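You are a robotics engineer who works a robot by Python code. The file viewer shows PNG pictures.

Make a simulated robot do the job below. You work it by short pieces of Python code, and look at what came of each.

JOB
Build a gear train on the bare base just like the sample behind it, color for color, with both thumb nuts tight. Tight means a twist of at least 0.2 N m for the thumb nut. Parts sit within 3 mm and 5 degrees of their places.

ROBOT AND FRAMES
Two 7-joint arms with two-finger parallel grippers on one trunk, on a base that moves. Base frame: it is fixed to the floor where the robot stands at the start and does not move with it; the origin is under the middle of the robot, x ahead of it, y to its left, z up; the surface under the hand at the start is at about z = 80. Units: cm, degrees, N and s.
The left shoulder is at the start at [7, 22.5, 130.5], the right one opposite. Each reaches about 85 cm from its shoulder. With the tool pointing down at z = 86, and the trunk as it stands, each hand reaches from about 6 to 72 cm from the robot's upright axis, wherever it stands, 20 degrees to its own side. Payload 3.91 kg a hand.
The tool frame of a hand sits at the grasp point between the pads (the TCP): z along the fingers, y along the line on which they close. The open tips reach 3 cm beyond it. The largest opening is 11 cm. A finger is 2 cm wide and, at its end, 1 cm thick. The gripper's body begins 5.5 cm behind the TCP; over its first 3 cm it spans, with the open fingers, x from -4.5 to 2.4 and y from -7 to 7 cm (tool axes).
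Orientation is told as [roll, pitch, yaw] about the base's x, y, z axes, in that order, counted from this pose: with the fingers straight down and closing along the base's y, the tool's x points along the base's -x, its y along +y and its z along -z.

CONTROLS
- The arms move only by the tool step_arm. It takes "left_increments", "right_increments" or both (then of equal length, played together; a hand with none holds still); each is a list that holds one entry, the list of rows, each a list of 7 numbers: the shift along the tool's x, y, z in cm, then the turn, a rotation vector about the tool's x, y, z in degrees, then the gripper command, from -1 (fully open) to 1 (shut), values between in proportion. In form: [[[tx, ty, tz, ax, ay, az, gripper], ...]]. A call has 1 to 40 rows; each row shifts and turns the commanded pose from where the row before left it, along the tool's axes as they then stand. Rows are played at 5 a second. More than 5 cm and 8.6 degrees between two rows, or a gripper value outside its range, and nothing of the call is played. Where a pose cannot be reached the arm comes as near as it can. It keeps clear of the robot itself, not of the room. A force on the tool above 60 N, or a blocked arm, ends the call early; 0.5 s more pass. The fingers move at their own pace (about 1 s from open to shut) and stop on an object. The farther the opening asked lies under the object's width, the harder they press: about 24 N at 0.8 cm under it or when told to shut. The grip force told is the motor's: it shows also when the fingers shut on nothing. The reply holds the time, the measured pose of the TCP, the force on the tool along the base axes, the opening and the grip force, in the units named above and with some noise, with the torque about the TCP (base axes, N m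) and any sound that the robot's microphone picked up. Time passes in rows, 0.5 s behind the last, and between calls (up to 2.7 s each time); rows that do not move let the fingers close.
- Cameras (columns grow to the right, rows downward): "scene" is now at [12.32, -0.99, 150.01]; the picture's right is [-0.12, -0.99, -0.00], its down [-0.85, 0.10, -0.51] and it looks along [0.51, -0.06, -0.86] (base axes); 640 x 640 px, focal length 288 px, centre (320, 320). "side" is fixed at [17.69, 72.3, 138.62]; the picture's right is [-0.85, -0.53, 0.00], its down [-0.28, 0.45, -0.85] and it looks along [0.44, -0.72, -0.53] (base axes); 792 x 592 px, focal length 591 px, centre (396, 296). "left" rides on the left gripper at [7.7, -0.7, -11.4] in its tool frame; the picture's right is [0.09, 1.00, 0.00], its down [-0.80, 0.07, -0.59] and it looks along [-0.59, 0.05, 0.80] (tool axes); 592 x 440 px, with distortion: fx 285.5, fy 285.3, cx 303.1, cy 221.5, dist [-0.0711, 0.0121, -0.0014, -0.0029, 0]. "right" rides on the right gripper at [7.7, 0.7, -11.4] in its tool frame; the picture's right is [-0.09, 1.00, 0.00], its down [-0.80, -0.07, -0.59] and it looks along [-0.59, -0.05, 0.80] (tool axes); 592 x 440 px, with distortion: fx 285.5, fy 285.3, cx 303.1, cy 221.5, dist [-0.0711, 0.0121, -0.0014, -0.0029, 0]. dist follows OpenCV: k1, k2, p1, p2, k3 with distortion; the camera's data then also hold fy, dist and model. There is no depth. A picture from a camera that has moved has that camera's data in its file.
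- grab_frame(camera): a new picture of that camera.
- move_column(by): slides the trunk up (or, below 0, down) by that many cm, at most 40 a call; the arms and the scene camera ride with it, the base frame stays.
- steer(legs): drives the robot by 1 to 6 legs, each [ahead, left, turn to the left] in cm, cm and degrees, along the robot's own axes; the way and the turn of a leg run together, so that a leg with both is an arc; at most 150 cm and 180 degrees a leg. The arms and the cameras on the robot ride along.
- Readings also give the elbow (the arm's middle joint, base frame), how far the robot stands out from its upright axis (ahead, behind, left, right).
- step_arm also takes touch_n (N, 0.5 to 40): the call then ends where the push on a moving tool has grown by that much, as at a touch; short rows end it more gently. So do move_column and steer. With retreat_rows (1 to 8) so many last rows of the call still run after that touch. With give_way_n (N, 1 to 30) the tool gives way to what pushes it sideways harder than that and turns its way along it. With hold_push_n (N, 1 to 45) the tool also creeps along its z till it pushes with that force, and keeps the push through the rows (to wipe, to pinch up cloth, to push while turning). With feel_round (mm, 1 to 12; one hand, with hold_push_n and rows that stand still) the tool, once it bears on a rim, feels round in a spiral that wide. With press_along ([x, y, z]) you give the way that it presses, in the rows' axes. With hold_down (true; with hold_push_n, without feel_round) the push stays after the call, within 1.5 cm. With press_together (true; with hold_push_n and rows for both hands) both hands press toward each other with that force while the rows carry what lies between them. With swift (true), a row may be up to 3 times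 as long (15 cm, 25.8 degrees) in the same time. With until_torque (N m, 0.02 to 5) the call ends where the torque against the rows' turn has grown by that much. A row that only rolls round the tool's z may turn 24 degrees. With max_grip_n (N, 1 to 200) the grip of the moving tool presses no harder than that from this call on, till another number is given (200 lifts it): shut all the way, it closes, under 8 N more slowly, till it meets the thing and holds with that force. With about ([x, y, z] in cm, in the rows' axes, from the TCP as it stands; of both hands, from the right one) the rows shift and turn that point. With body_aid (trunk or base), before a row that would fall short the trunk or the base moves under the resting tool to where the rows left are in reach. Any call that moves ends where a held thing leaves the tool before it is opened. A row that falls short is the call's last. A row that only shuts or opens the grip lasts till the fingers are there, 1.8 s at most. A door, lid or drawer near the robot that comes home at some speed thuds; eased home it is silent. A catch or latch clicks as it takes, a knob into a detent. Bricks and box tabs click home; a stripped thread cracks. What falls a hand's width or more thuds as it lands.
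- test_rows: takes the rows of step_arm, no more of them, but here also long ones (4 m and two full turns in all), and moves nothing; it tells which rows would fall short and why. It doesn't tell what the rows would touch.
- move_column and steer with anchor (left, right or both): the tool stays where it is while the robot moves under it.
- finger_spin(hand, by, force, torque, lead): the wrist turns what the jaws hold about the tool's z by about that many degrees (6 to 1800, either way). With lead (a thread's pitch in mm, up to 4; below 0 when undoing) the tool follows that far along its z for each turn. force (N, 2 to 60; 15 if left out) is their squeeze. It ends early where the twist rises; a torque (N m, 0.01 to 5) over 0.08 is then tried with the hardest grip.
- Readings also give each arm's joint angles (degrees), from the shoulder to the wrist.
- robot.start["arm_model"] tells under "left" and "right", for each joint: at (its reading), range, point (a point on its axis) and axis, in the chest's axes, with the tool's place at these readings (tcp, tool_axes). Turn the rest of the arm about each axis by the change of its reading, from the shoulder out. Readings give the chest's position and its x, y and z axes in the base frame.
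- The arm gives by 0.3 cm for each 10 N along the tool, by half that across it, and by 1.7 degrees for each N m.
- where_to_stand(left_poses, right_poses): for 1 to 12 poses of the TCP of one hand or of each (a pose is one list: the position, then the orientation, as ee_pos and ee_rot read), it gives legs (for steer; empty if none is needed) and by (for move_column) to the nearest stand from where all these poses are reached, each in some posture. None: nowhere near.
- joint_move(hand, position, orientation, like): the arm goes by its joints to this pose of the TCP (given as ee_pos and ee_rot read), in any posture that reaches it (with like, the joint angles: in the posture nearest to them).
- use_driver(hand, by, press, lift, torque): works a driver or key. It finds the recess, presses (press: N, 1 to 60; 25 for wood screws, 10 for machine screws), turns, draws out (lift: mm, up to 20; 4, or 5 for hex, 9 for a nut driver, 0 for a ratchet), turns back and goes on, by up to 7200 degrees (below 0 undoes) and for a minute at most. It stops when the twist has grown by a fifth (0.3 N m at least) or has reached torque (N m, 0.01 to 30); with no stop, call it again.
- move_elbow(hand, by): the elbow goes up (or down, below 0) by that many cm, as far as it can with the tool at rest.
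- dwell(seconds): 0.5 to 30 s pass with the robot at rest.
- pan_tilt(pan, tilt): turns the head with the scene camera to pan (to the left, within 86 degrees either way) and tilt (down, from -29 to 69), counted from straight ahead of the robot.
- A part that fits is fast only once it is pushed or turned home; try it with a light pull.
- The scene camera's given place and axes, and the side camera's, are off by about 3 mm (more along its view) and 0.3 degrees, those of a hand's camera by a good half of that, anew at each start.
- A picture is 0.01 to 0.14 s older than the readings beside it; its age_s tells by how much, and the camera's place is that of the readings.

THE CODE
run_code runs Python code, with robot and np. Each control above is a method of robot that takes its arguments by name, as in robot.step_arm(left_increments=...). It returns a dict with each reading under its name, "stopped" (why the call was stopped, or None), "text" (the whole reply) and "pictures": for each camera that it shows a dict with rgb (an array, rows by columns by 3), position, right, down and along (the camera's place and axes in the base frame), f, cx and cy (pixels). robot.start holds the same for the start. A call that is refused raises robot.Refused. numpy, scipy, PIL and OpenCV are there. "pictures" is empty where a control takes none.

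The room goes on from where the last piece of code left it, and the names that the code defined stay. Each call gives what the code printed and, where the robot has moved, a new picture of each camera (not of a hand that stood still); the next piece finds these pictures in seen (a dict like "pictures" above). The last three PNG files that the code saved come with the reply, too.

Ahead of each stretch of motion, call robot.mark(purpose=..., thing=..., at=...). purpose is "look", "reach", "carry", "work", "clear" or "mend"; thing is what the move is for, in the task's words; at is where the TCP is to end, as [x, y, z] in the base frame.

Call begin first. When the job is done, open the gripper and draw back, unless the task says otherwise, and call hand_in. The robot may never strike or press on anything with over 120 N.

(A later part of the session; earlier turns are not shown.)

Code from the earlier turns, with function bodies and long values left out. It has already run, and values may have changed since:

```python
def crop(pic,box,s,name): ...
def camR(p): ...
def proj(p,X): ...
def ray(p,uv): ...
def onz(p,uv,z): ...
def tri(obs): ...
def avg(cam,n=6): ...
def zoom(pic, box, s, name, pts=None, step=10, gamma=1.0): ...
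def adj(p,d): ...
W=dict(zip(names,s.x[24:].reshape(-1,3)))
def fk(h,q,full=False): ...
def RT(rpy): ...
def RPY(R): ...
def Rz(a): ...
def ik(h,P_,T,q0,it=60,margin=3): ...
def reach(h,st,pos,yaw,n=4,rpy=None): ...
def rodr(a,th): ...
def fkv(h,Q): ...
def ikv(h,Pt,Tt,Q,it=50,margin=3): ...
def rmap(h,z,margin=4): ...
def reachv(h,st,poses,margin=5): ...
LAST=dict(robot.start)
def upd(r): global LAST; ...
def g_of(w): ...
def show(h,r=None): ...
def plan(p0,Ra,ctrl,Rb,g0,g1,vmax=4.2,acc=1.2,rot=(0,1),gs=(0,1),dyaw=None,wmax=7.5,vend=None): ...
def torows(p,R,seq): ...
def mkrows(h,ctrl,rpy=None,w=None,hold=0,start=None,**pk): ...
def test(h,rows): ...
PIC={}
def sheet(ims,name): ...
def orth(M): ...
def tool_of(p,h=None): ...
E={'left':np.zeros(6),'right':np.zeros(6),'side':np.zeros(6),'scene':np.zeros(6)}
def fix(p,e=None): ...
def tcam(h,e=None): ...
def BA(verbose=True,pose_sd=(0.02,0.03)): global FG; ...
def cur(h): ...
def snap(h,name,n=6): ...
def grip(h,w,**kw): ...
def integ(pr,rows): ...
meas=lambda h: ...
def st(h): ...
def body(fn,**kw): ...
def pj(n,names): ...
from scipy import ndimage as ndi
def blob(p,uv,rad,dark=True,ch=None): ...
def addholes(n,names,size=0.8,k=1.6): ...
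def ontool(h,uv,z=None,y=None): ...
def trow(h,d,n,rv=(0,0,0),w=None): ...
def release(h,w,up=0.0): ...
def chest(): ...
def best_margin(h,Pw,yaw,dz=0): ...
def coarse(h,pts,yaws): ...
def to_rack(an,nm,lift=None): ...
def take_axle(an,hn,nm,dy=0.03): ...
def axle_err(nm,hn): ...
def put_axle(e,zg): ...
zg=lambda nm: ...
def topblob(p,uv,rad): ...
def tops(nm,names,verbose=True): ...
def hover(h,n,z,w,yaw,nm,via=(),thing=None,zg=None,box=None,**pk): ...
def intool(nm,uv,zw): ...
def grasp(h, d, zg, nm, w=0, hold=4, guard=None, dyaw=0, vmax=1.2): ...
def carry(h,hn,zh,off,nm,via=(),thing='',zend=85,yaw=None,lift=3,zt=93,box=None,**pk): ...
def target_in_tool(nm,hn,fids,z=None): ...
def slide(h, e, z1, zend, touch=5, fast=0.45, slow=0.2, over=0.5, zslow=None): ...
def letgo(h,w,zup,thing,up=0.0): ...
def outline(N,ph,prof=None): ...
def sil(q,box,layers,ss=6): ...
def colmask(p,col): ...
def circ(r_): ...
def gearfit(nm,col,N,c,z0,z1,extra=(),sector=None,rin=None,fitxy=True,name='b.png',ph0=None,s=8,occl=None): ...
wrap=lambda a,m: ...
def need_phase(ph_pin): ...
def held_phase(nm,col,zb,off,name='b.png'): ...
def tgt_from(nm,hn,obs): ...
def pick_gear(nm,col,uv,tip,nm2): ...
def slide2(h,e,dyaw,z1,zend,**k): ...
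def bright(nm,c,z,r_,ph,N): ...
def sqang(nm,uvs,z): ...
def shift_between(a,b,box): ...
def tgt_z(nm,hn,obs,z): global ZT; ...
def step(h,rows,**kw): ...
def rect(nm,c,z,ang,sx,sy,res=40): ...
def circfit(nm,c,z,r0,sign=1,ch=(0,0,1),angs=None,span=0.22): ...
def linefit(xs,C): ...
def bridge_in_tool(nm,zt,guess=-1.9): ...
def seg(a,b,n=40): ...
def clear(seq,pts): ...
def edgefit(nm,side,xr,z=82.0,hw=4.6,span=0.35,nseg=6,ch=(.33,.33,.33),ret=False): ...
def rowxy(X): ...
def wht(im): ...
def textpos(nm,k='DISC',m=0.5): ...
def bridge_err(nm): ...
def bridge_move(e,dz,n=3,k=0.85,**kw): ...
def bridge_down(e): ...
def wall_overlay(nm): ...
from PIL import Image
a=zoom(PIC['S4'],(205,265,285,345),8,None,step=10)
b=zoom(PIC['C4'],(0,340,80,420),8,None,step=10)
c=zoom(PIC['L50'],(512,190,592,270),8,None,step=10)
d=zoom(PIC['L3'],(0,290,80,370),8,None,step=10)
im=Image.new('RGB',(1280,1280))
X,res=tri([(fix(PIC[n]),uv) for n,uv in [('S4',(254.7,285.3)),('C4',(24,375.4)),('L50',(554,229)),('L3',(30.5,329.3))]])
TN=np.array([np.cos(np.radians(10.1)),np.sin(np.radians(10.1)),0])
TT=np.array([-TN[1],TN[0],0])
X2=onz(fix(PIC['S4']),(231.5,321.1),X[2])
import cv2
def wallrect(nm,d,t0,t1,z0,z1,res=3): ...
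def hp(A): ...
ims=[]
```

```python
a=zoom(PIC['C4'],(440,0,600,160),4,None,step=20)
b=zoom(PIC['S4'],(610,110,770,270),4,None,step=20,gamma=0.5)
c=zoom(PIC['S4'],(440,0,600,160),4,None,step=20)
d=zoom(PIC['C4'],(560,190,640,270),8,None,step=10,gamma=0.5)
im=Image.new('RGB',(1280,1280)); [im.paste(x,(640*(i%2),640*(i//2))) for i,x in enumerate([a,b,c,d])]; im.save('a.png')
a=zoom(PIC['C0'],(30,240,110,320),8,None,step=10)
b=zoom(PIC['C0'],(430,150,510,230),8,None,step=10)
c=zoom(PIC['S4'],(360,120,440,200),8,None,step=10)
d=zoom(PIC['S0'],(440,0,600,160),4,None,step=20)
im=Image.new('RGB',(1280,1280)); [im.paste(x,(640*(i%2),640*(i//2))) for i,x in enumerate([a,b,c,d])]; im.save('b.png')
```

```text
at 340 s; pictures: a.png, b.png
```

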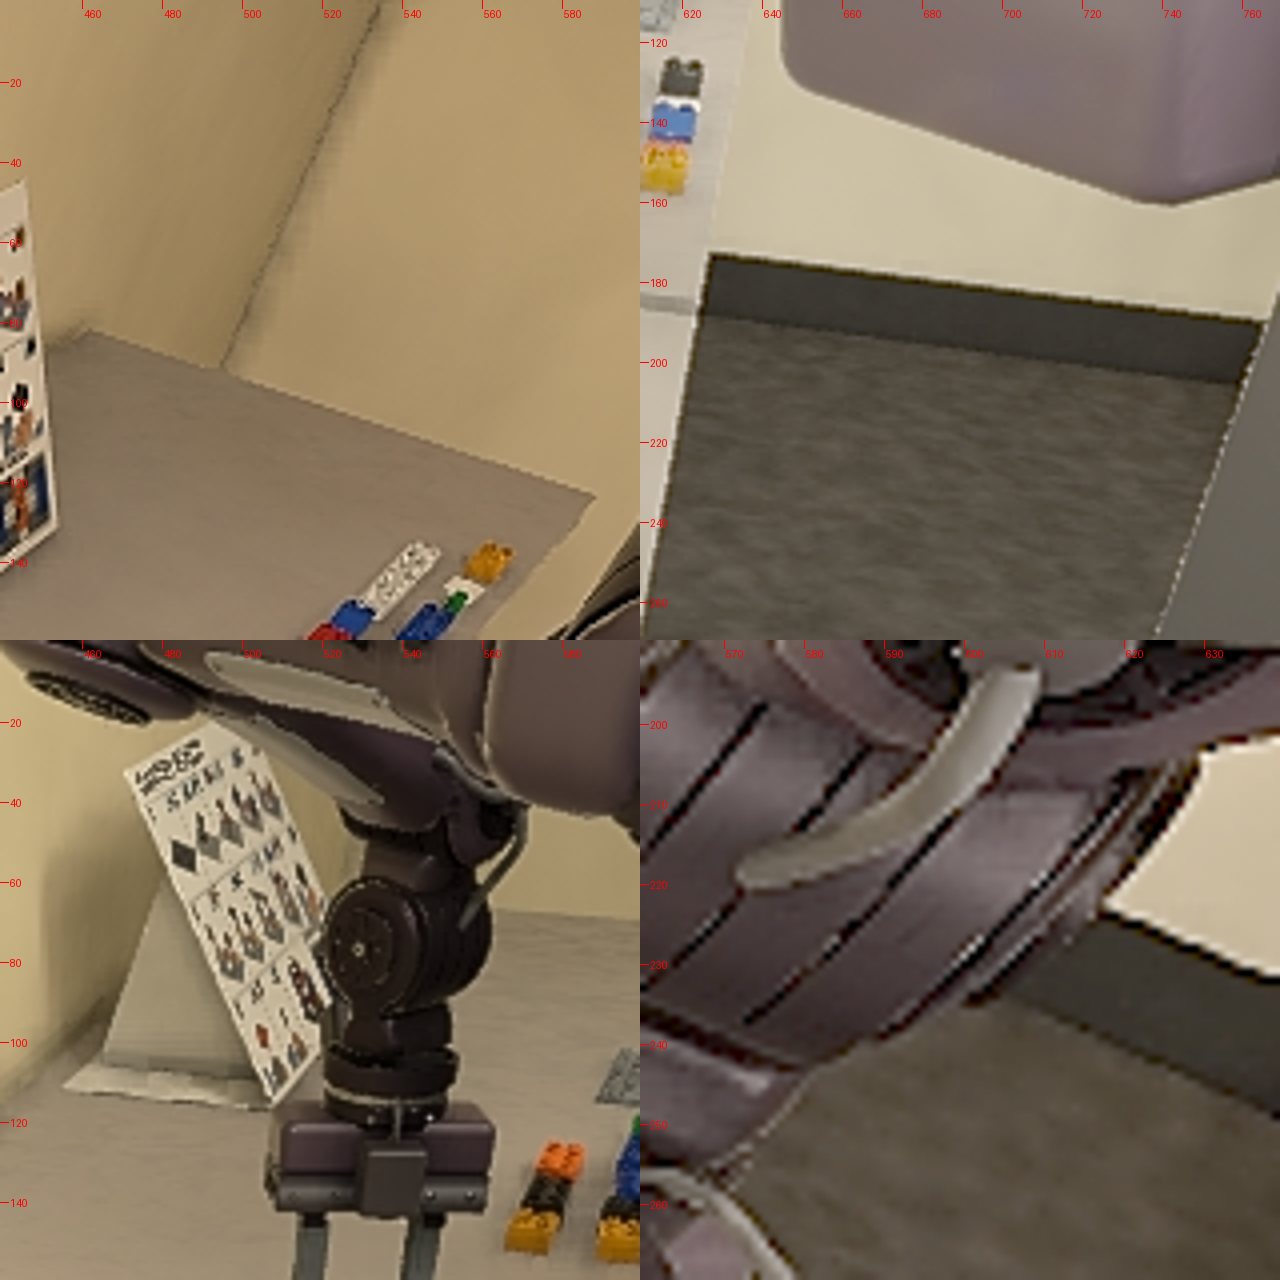

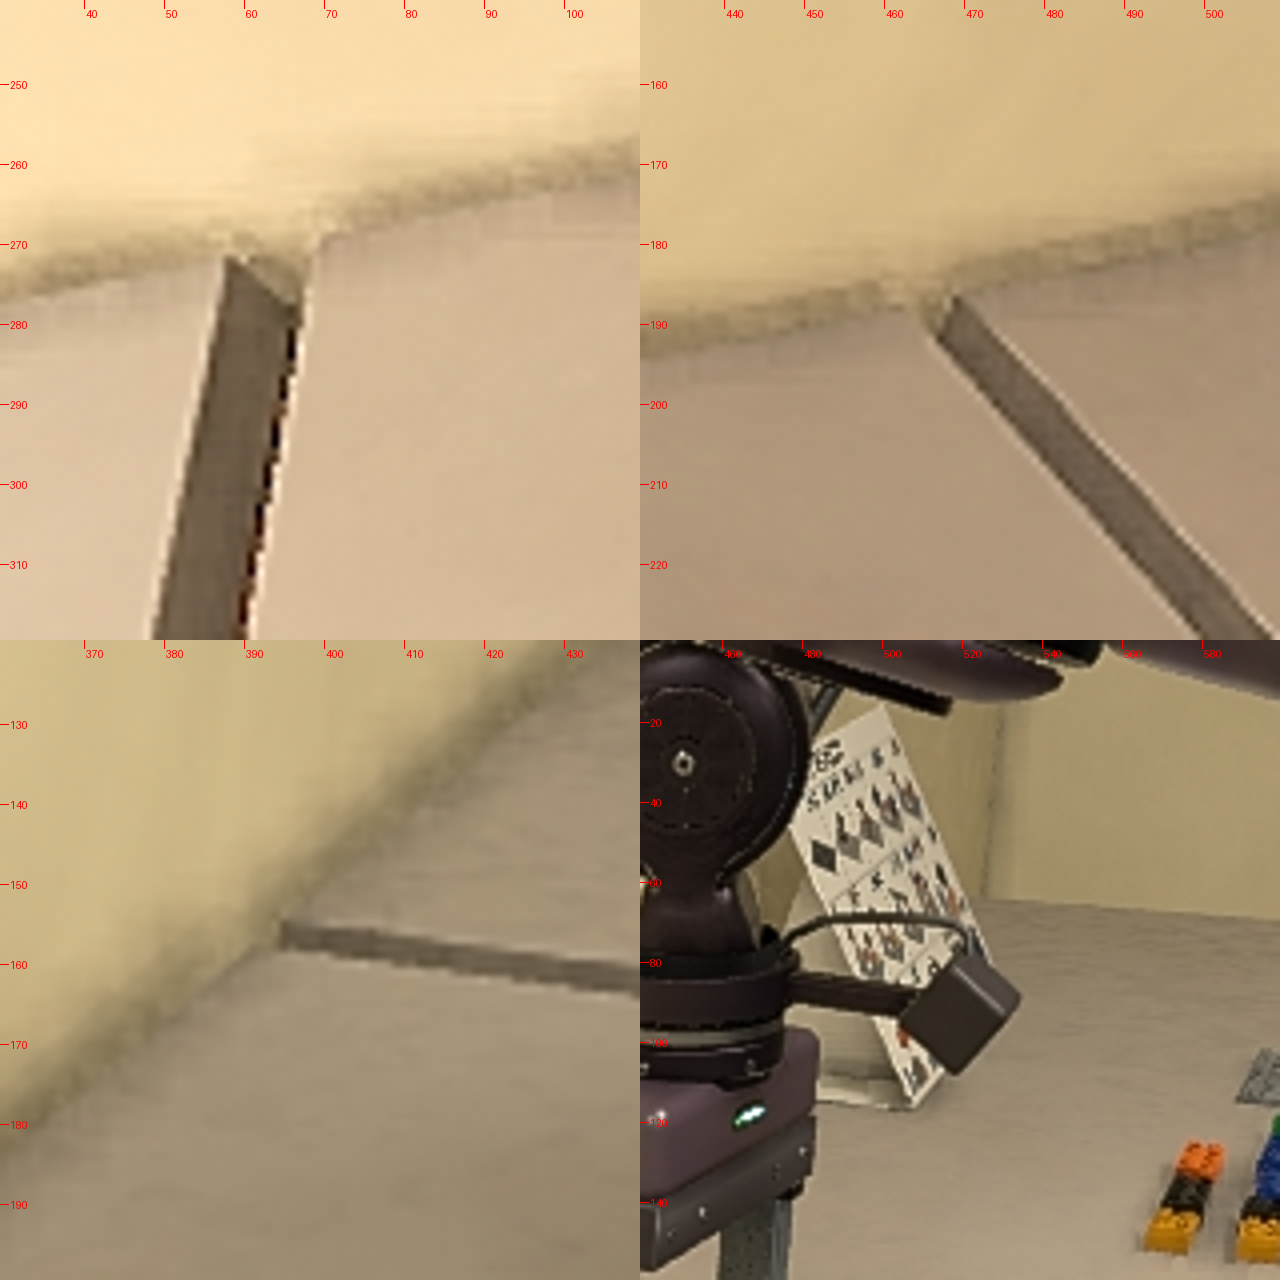

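```python
def hray(nm,uv):
    q=fix(PIC[nm]); d=ray(q,uv); return q['position'][:2],d[:2]/np.linalg.norm(d[:2])
def isec(a,b):
    t=np.linalg.solve(np.c_[a[1],-b[1]],b[0]-a[0]); return a[0]+t[0]*a[1]
for uc in [(534.5,0),(515,46),(495.3,90)]:
    for us in [(530,18),(525,62)]:
        c=isec(hray('C4',uc),hray('S0',us)); print(c,c@TN[:2],c@TT[:2])
for nm,uv in [('S4',(626,187.8)),('S4',(757,205)),('C4',(606,234)),('C4',(639,248.5))]:
    X=onz(fix(PIC[nm]),uv,0); print(nm,X,X@TN,X@TT)
for nm,uv in [('C4',(462,81.5)),('C4',(588,123.5)),('C0',(57.7,271.5)),('C0',(69,269)),('C0',(469,186.3)),('C0',(463.5,187.5)),('S4',(395.5,154.7)),('S4',(392,158))]:
    X=onz(fix(PIC[nm]),uv,80); print(nm,X,X@TN,X@TT)
for uc in [(534.5,0),(515,46),(495.3,90)]:
    p,d=hray('C4',uc)
    for tt in (-215,-220,-225,-230): 
        s=(tt-p@TT[:2])/(d@TT[:2]); print(uc,tt,(p+s*d)@TN[:2])
```

```text
[ 145.88 -278.3 ] 94.81478697020057 -299.5667056494311
[ 146.19 -278.93] 95.00659413927482 -300.2398353977781
[ 146.9 -281.1] 95.33055257237396 -302.5057916389448
[ 147.21 -281.74] 95.52524179676958 -303.19198005595604
[ 145.92 -278.4 ] 94.83301440382294 -299.67057452815936
[ 146.22 -279.03] 95.02492306067165 -300.34416369582385
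S4 [  76.48 -286.55    0.  ] 25.041669762417648 -295.51806263396924
S4 [   6.82 -299.67    0.  ] -45.83415157261024 -296.22113554146864
C4 [  30.03 -294.3     0.  ] -22.04088561210681 -295.0028110236846
C4 [   9.24 -298.24    0.  ] -43.20186516017558 -295.2379543895773
C4 [ 130.8  -207.52   80.  ] 92.38432402415579 -227.24505260471236
C4 [  68.28 -218.12   80.  ] 28.974373364508683 -226.71332866108293
C0 [80.98 73.71 80.  ] 92.65254453340062 58.36980157811788
C0 [81.61 70.52 80.  ] 92.71194613228775 55.11122074322379
C0 [106.07 -70.    80.  ] 92.1527218644166 -87.52178090113017
C0 [105.62 -67.63  80.  ] 92.12813226022003 -85.10354471195453
S4 [106.05 -69.74  80.  ] 92.177573856882 -87.2612179666571
S4 [105.44 -66.84  80.  ] 92.08378143962955 -84.29868172005465
(534.5, 0) -215 70.71764901368294
(534.5, 0) -220 72.14239045131276
(534.5, 0) -225 73.56713188894257
(534.5, 0) -230 74.99187332657239
(515, 46) -215 70.50291881762043
(515, 46) -220 71.9215468472481
(515, 46) -225 73.34017487687579
(515, 46) -230 74.75880290650349
(495.3, 90) -215 70.70997767410836
(495.3, 90) -220 72.13450070729574
(495.3, 90) -225 73.55902374048314
(495.3, 90) -230 74.98354677367054
at 340 s; pictures: none, as the robot has not moved
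```

```python
W['nut1']=np.array([88.84,7.31,81.42]); W['nut2']=np.array([84.12,17.95,81.42])
st('left'); print(LAST['left_joint angles'],LAST['chest position'])
a=W['nut2']
y0=RPY(meas('left')[1])[2]; print(y0)
rows=mkrows('left',[[60,-46,97],[68,-25,99.5],[78,3,100],[a[0]-0.5,a[1],99],[a[0],a[1],91],[a[0],a[1],87]],10.1,w=4.6,hold=1,vend=0.6,dyaw=10.1-(y0-360),rot=(0.03,0.8),wmax=8.4)
test('left',rows[:40])
for n in ['nut1','nut2']:
    for z in (83.3,90,99):
        print(n,z,best_margin('left',[*W[n][:2],z],10.1))
a_=zoom(PIC['S4'],(270,220,380,360),6,None,step=10)
b_=zoom(PIC['C4'],(0,370,110,510),6,None,step=10)
im=Image.new('RGB',(1320,840)); im.paste(a_,(0,0)); im.paste(b_,(660,0)); im.save('a.png')
zoom(PIC['S4'],(490,20,590,190),7,'b.png',step=10,gamma=0.6)
```

```text
left t 339.6 P [ 58.62 -49.15  92.62] rpy [ -0.21  -0.21 120.78] F [-0.2, -0.3, 0.2] T [-0.03, 0.0, 0.01] w 4.41 gf 0.1 q [94, 13, -113, 89, -68, 4, -43] stop None
     meas-cmd [-0.07  0.22 -0.18] [ 0.28 -0.07  0.25]
[94.3, 13.3, -112.9, 89.3, -68.4, 4.3, -42.9] [17.28, -28.45, 128.21]
120.5309690802586
40 rows: left hand would fall short: row 25, 27 (row 25: joint 3, 5 at its end (1 is at the shoulder); short by 1.4 cm and 5.0 degrees; another posture of the arm reaches the last pose; with body_aid the robot looks for a place from which the rows are in reach)
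nut1 83.3 (np.float64(17.0), [70, 50, -130, 19, -49, 43, 121], 'q1 range', np.float64(54.0), np.float64(78.0))
nut1 90 (np.float64(21.1), [84, 58, -126, 32, -63, 32, 113], 'q1 range', np.float64(67.0), np.float64(94.0))
nut1 99 (np.float64(10.6), [105, 62, -136, 40, -73, 29, 110], 'q1 range', np.float64(-64.0), np.float64(110.0))
nut2 83.3 (np.float64(18.9), [65, 61, -127, 21, -45, 45, 115], 'q1 range', np.float64(43.0), np.float64(75.0))
nut2 90 (np.float64(21.0), [82, 69, -126, 31, -61, 34, 102], 'q1 range', np.float64(57.0), np.float64(94.0))
nut2 99 (np.float64(18.0), [-48, 114, -6, 52, -49, 45, 120], 'q1 range', np.float64(-55.0), np.float64(113.0))
at 340 s; pictures: scene, side, a.png, b.png
```

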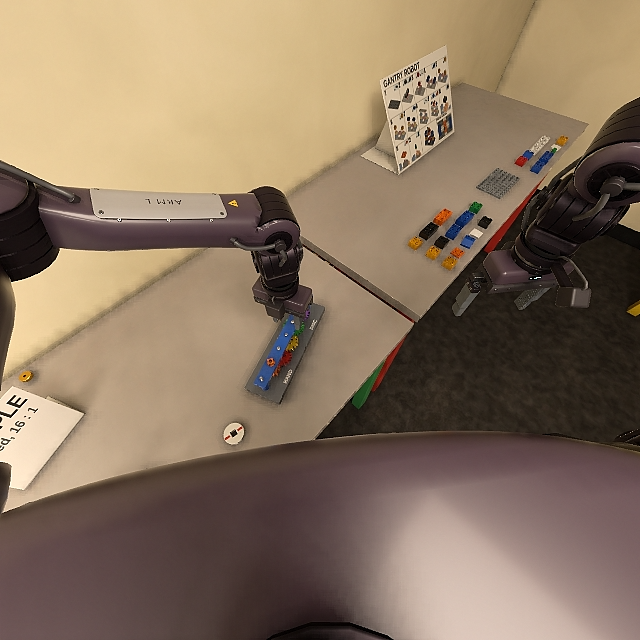

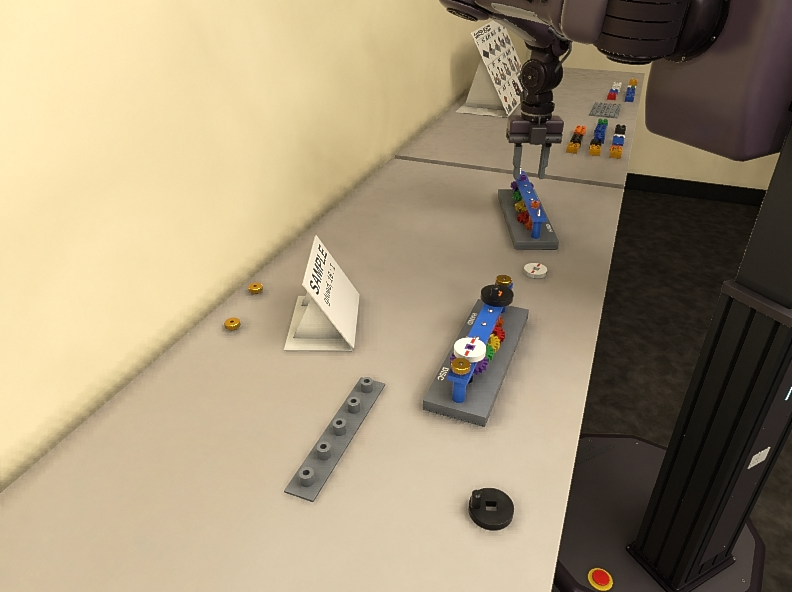

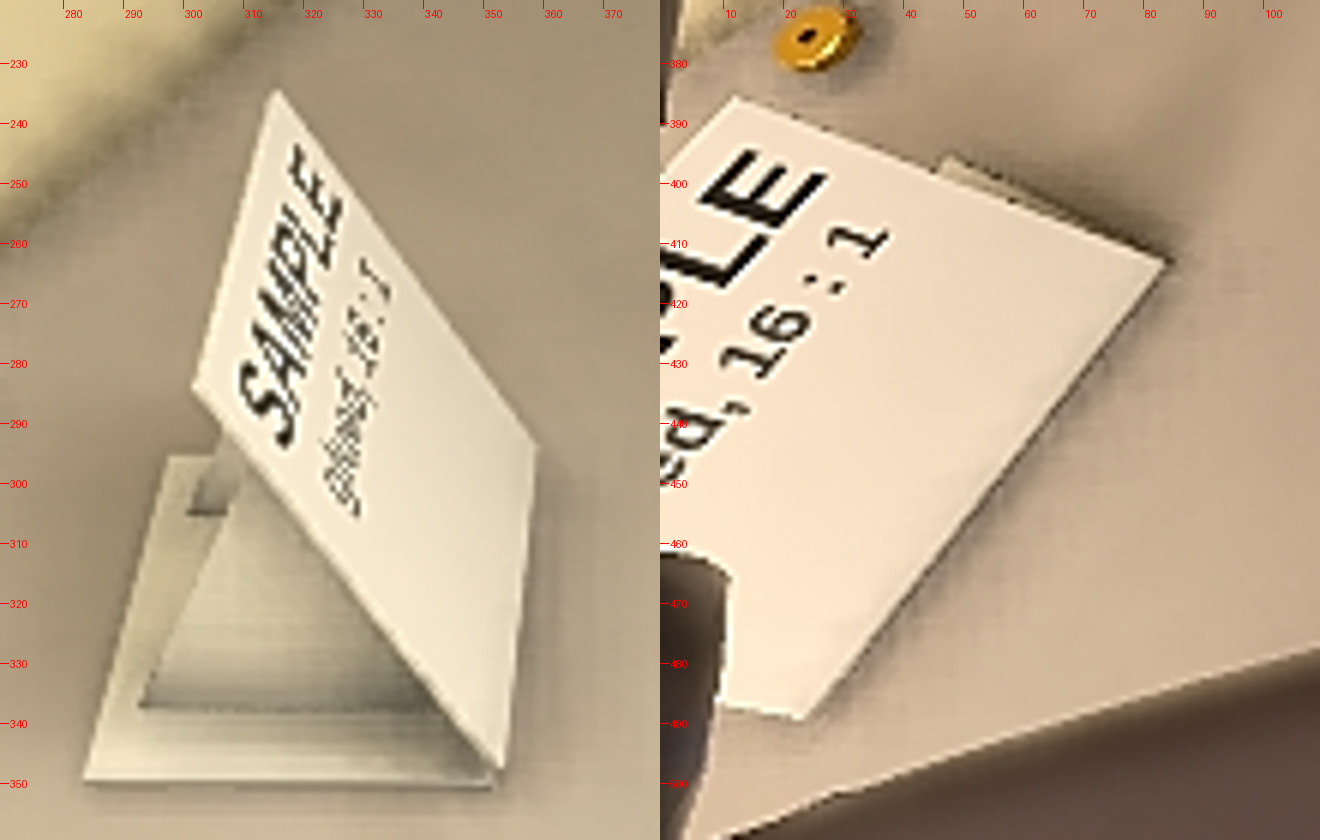

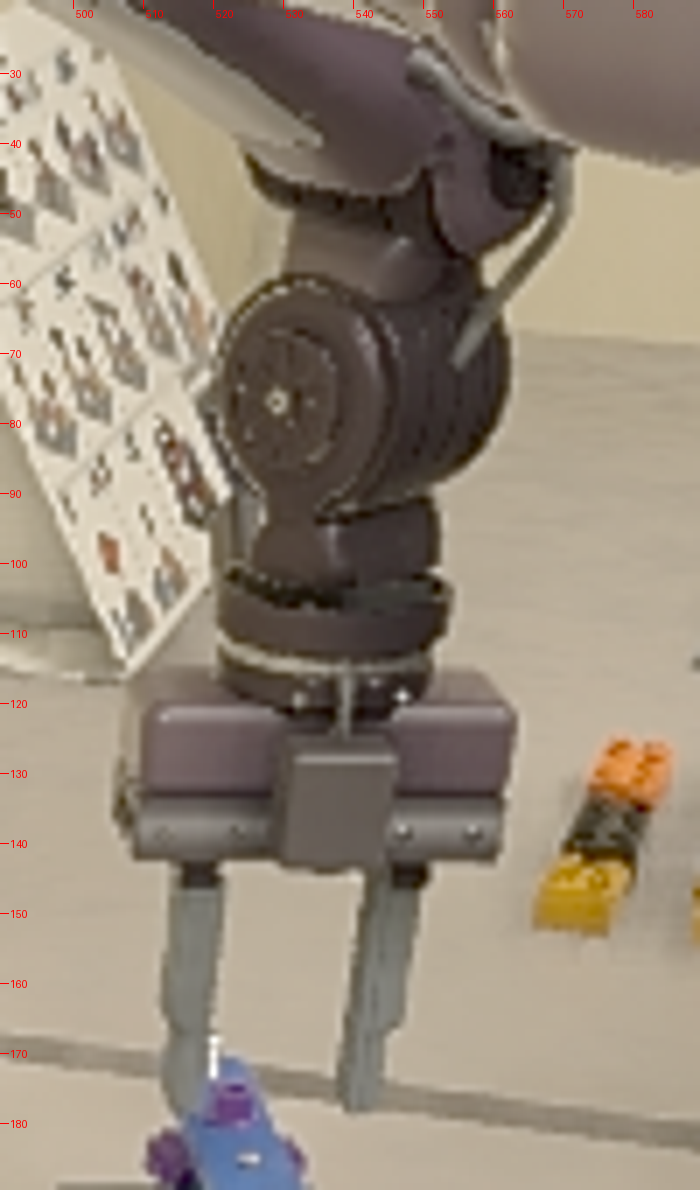

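```python
print(tri([(fix(PIC['S4']),(315.5,234.3)),(fix(PIC['C4']),(12,385.3))]))
a=W['nut2']
ctrl=[[61,-45,94],[71,-29,94],[83.5,-3,94],[83.7,12,94],[a[0],a[1],91.5],[a[0],a[1],87]]
rows=mkrows('left',ctrl,10.1,w=4.6,hold=1,vend=0.6,dyaw=10.1-(y0-360),rot=(0.0,0.72),wmax=8.4)
print(len(rows))
p,R=meas('left')
seq=plan(p,R,ctrl,RT([0,0,10.1]),0,0,vend=0.6,dyaw=10.1-(y0-360),rot=(0,0.72),wmax=8.4)
for q,Q,g in seq[::2]:
    print(q.round(1),round(RPY(Q)[2]),'norm',round(q@TN,1),'cam',round((q+Q@[10,0,-11.4])@TN,1))
test('left',rows[:40])
```

```text
(array([77.61,  2.32, 92.75]), [array([-0.4, -0.5]), array([0.5, 0.4])])
41
[ 58.8 -49.1  92.9] 122 norm 49.3 cam 53.1
[ 59.9 -47.1  93.3] 132 norm 50.8 cam 56.1
[ 61.8 -43.9  93.7] 149 norm 53.1 cam 60.7
[ 63.7 -40.7  93.9] 166 norm 55.6 cam 64.7
[ 65.7 -37.6  94. ] -178 norm 58.1 cam 68.0
[ 67.6 -34.4  94. ] -161 norm 60.5 cam 70.4
[ 69.5 -31.1  94. ] -144 norm 62.9 cam 71.9
[ 71.2 -27.9  94. ] -128 norm 65.2 cam 72.7
[ 73.  -24.6  94. ] -111 norm 67.5 cam 72.7
[ 74.7 -21.3  94. ] -94 norm 69.8 cam 72.3
[ 76.3 -17.9  94. ] -78 norm 72.0 cam 71.6
[ 77.9 -14.6  94. ] -61 norm 74.2 cam 70.9
[ 79.4 -11.2  94. ] -44 norm 76.2 cam 70.4
[80.8 -7.7 94. ] -28 norm 78.2 cam 70.3
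[82.  -4.2 94. ] -11 norm 80.0 cam 70.7
[83.  -0.6 94. ] 6 norm 81.6 cam 71.6
[83.6  6.5 94. ] 10 norm 83.5 cam 73.5
[83.8 13.8 93.1] 10 norm 85.0 cam 75.0
[84.1 17.5 90.1] 10 norm 85.8 cam 75.8
[84.1 17.9 87.4] 10 norm 86.0 cam 76.0
40 rows: every row is in reach
at 340 s; pictures: scene, side
```

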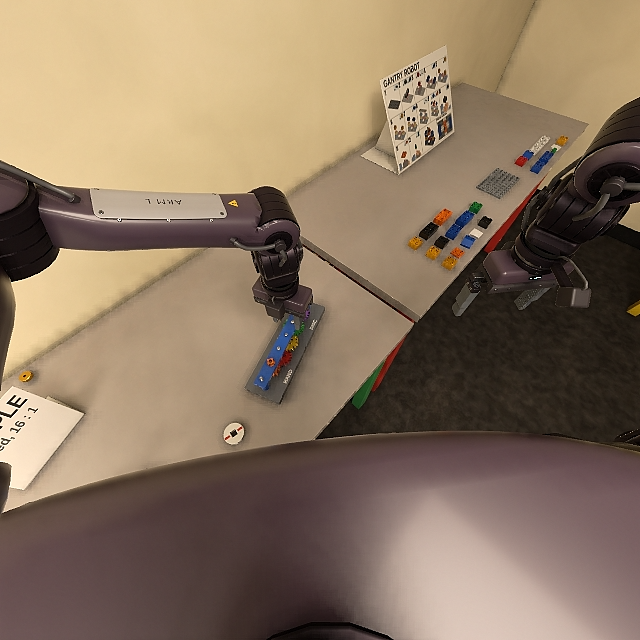

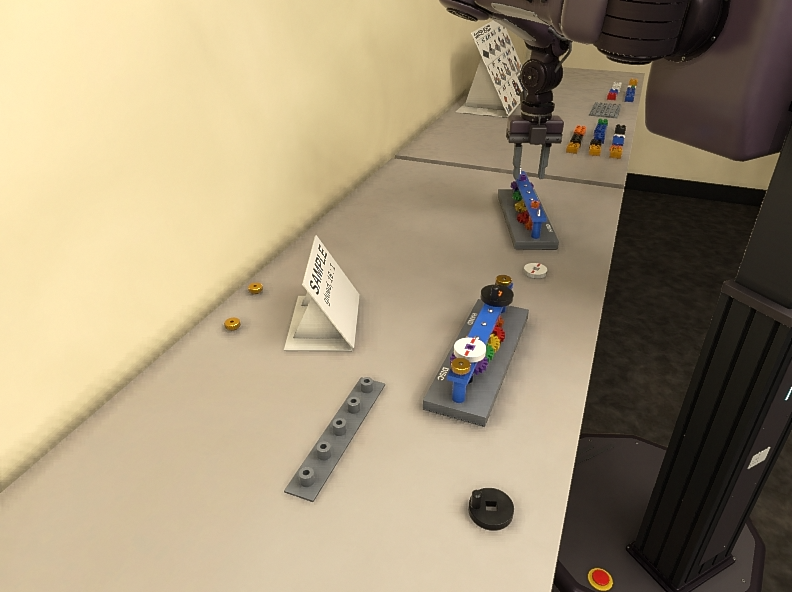

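```python
robot.mark(purpose='reach',thing='thumb nut',at=[a[0],a[1],83.35])
step('left',rows[:40]); st('left'); snap('left','L81')
zoom(PIC['L81'],(260,120,345,205),12,'a.png',pj('L81',['nut2']),step=5); print(pj('L81',['nut2']))
PIC['S5']=avg('side',8); PIC['S5']['hand']='side'
zoom(PIC['S5'],(100,20,400,360),3.5,'b.png',step=20,gamma=0.7)
```

```text
left t 348.6 P [83.86 18.23 87.13] rpy [ 0.27  0.11 10.  ] F [0.5, 0.2, -0.2] T [0.01, -0.01, -0.02] w 4.51 gf 0.2 q [71, 66, -114, 24, -61, 33, 99] stop None
     meas-cmd [-0.26  0.28  0.13] [ 0.24  0.15 -0.1 ]
[294.84 162.4 ]
at 349 s; pictures: scene, left, side, a.png, b.png
```

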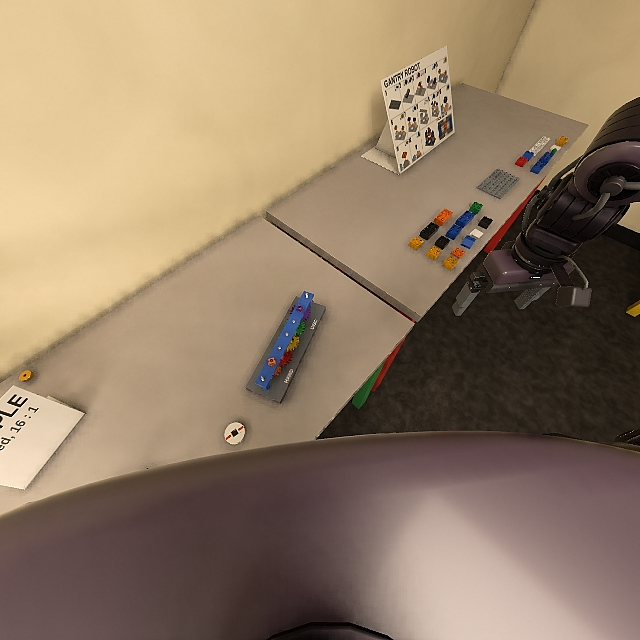

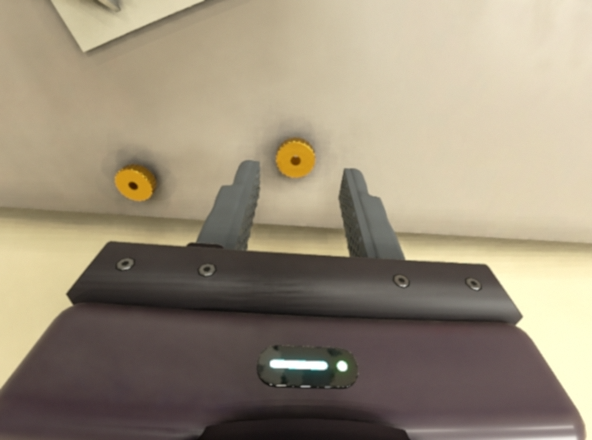

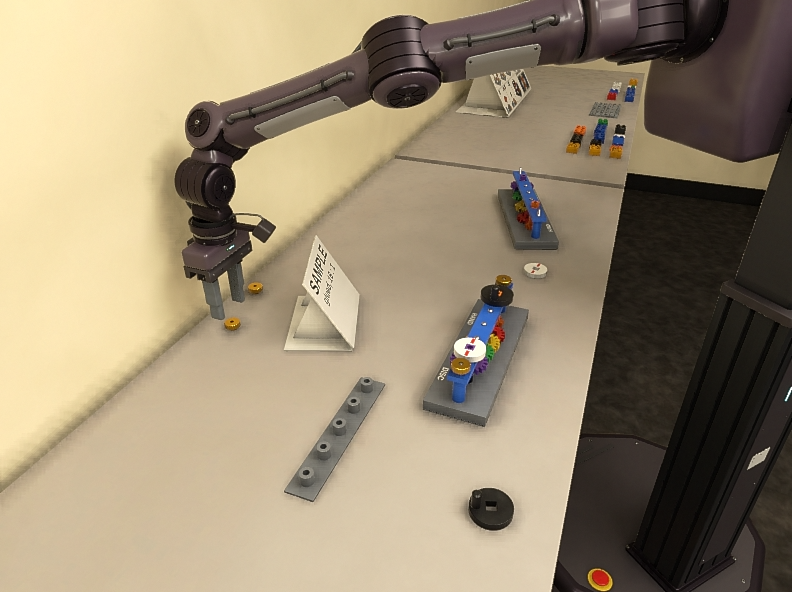

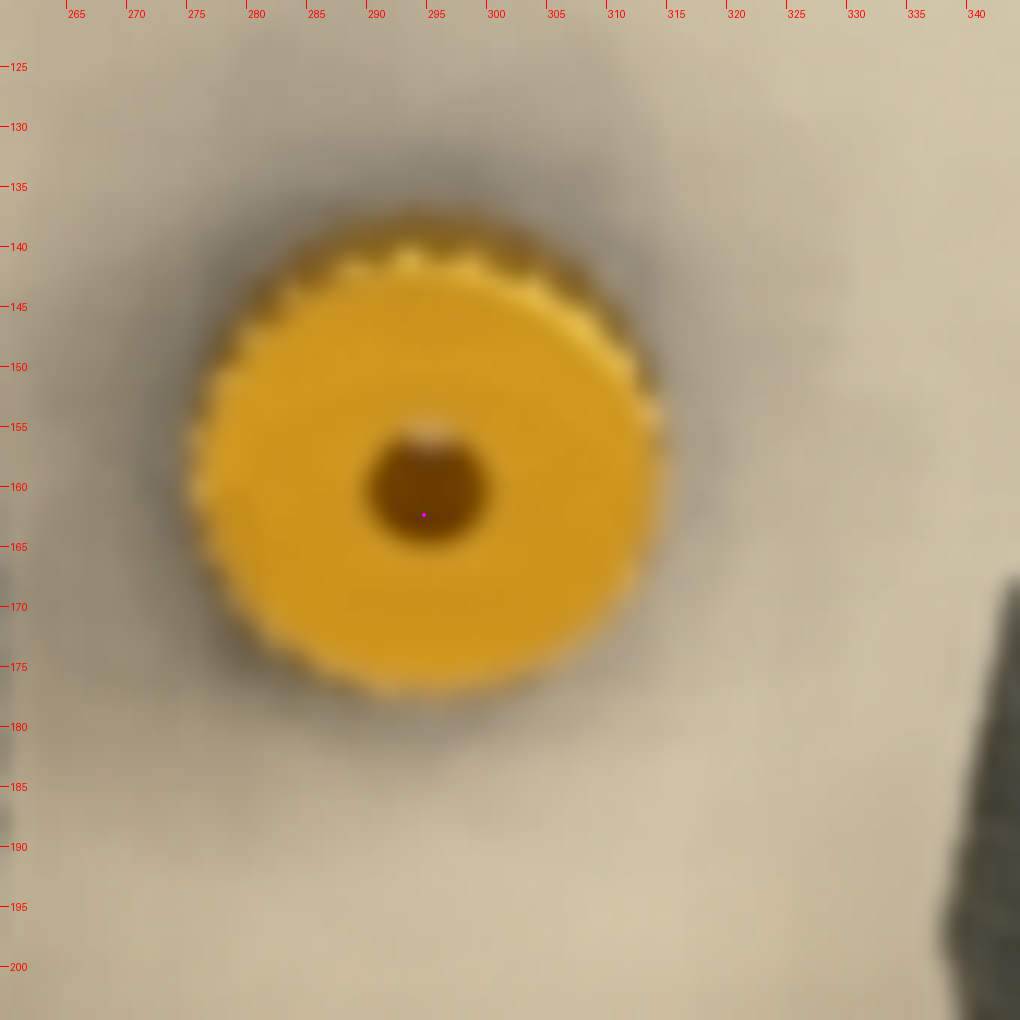

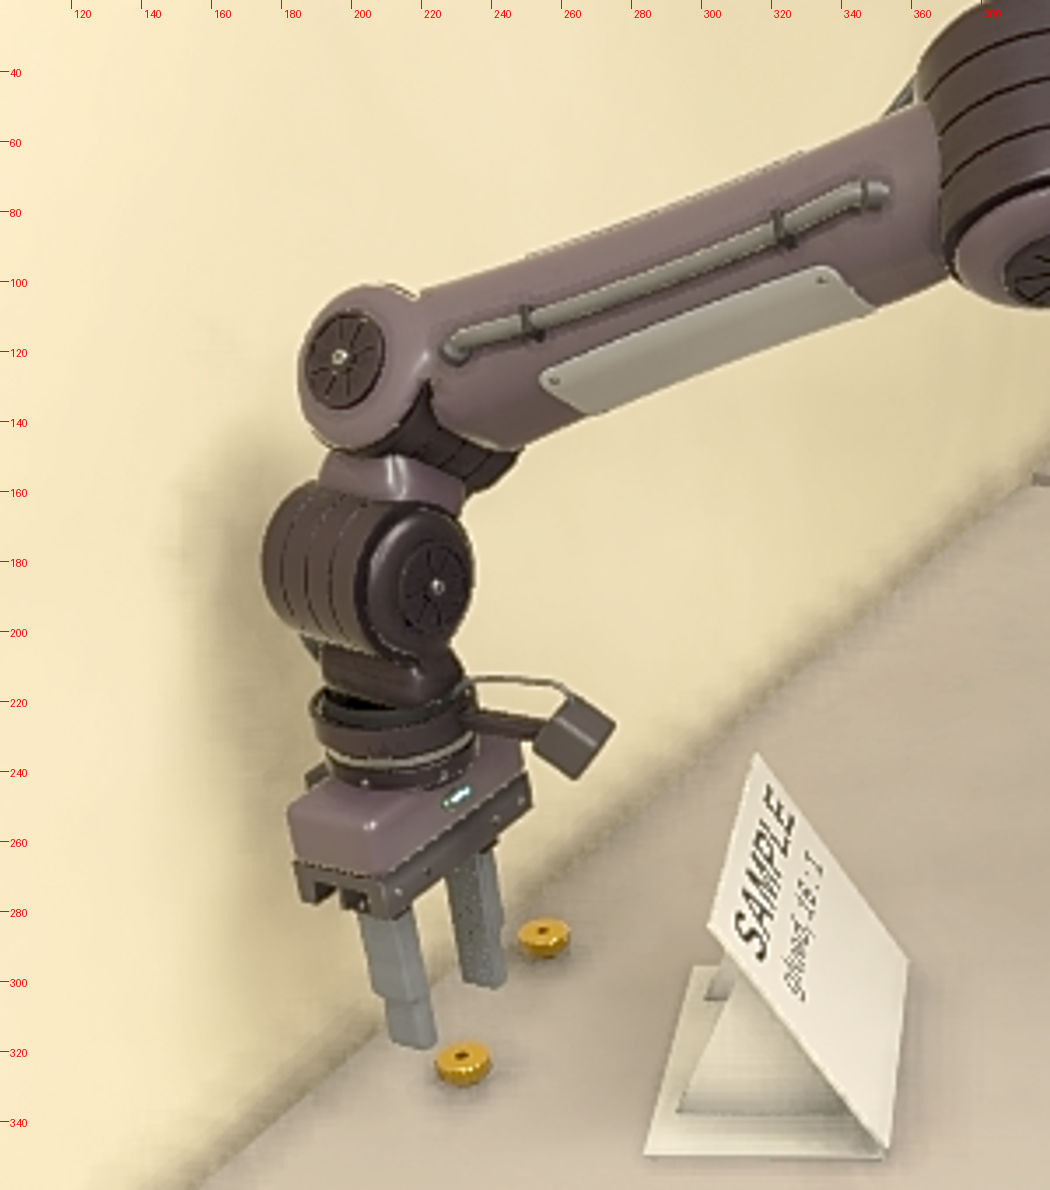

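```python
print(tri([(fix(PIC['L81']),(295.2,160.1)),(fix(PIC['S4']),(231.5,321.1))]))
for z in (81.2,81.3,81.4):
    t,X=intool('L81',(295.2,160.1),z); print(z,t,X, circfit('L81',X,z,0.35,sign=1,ch=(1,1,0),angs=np.arange(0,360,6),span=0.15), circfit('L81',X,z,1.35,sign=1,ch=(-1,0,1),span=0.2))
zoom(PIC['L81'],(100,150,170,220),12,'a.png',pj('L81',['nut1']),step=5)
```

```text
(array([84.  , 17.97, 81.45]), [array([0.3, 1. ]), array([0.4, 0.1])])
81.2 [-0.16 -0.33  5.93] [84.06 17.95 81.2 ] (array([84.08, 17.96]), np.float64(0.3156178659878197), np.float64(0.013629164465643821)) (array([84.  , 17.94]), np.float64(1.2865354722236502), np.float64(0.016965609466063066))
81.3 [-0.11 -0.33  5.83] [84.01 17.95 81.3 ] (array([84.04, 17.95]), np.float64(0.31380179650128937), np.float64(0.013576228761266636)) (array([83.95, 17.93]), np.float64(1.2792979808881553), np.float64(0.017016571767494635))
81.4 [-0.07 -0.33  5.73] [83.97 17.94 81.4 ] (array([83.99, 17.94]), np.float64(0.3119865620420922), np.float64(0.01351757431407421)) (array([83.91, 17.92]), np.float64(1.2720539157673008), np.float64(0.017067737720782572))
at 349 s; pictures: a.png
```

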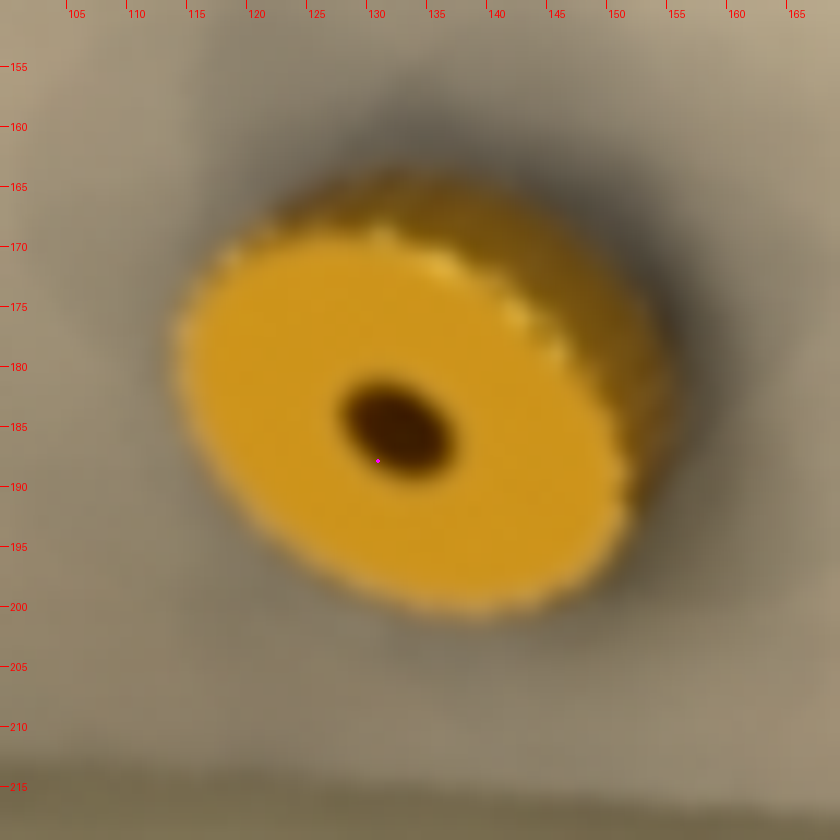

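```python
print(tri([(fix(PIC['L81']),(132.7,185.3)),(fix(PIC['S4']),(254.7,285.3)),(fix(PIC['L50']),(554,229))]), intool('L81',(132.7,185.3),81.35))
grasp('left',(-0.08,-0.28),83.35,'L82')
zoom(PIC['L82'],(255,145,350,240),11,'a.png',step=5)
```

```text
(array([88.73,  7.37, 81.35]), [array([-0.4,  0.9]), array([0.3, 0.4]), array([0.4, 0.2])]) (array([ -2.84, -11.51,   5.72]), array([88.64,  7.41, 81.35]))
left t 351.4 P [83.97 18.08 83.44] rpy [0.22 0.26 9.96] F [0.1, -0.8, 0.9] T [-0.01, -0.02, 0.01] w 2.39 gf 23.6 q [62, 59, -119, 15, -52, 44, 106] stop None
     meas-cmd [-0.28  0.39  0.22] [ 0.17  0.3  -0.14]
at 351 s; pictures: scene, left, side, a.png
```

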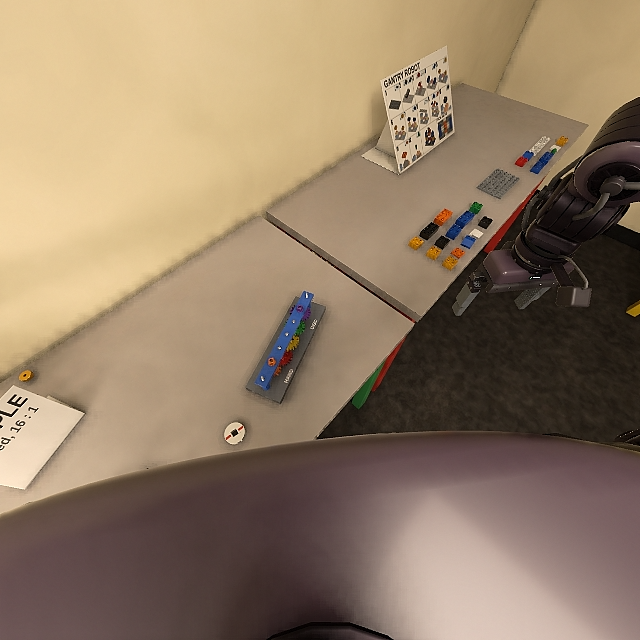

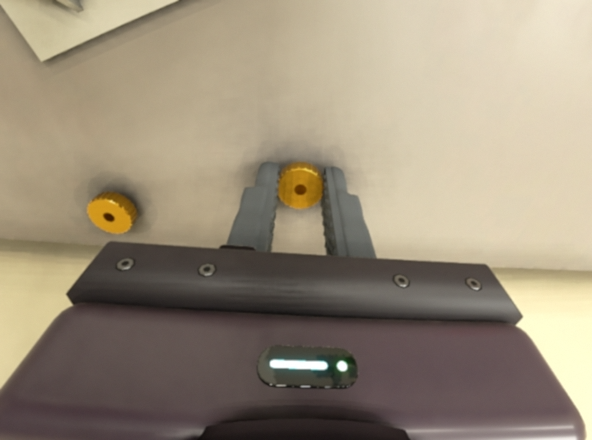

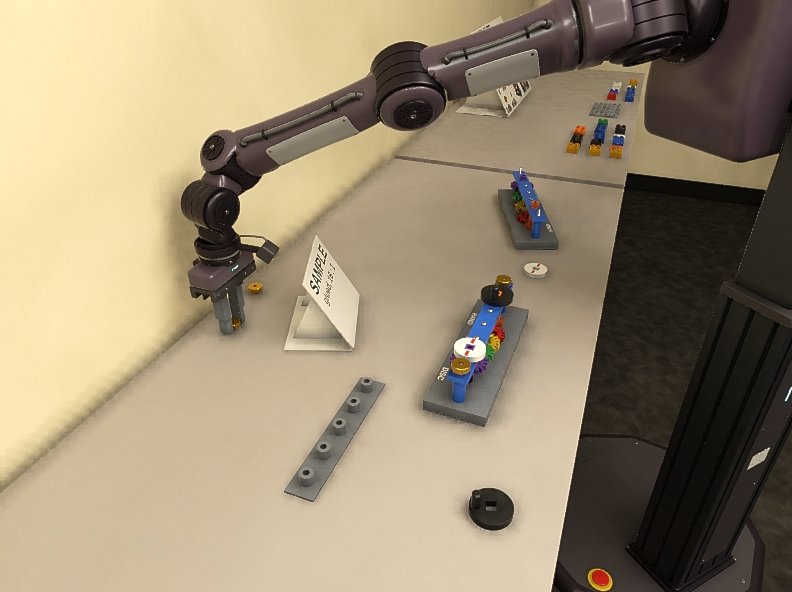

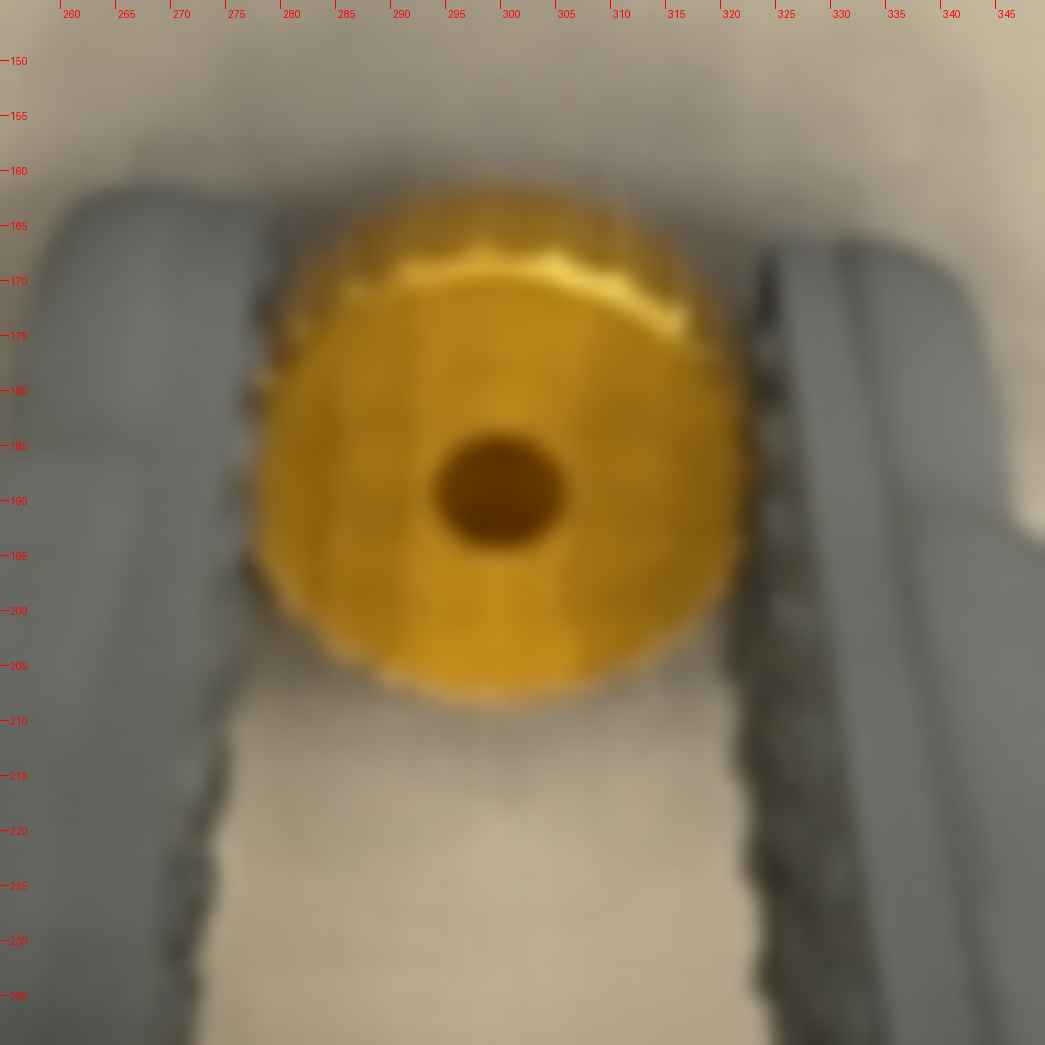

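```python
W['nut1']=np.array([88.67,7.39,81.35])
off,X=intool('L82',(299.9,189.0),81.35); print(off,X, intool('L82',(108,216.3),81.35))
ok=carry('left','sD',94.4,off,'L83',via=[[83.8,15,93],[82.8,-3,93.5],[73,-34,94.5]],thing='thumb nut',zend=91.6,zt=94.6,lift=5,rot=(0.35,0.92),box=(255,60,345,220))
if ok: 
    zoom(PIC['L83'],(255,60,345,220),8,'a.png',proj(fix(PIC['L83']),[[*W['sD'][:2],88.2],[*W['h5'][:2],87.93],[*W['h4'][:2],87.07]]),step=5,gamma=0.8)
```

```text
[-0.08  0.    2.09] [84.04 18.1  81.35] (array([ -2.85, -11.25,   2.03]), array([88.71,  7.49, 81.35]))
29 rows: every row is in reach
left t 358.1 P [ 63.79 -57.42  94.26] rpy [  0.26   0.22 -59.05] F [0.4, 0.1, -1.4] T [-0.02, -0.04, 0.02] w 2.39 gf 24.2 q [93, -2, -113, 59, -72, 14, 124] stop None
     meas-cmd [ 0.09  0.22 -0.14] [ 0.32 -0.11  0.15]
at 358 s; pictures: scene, left, side, a.png
```

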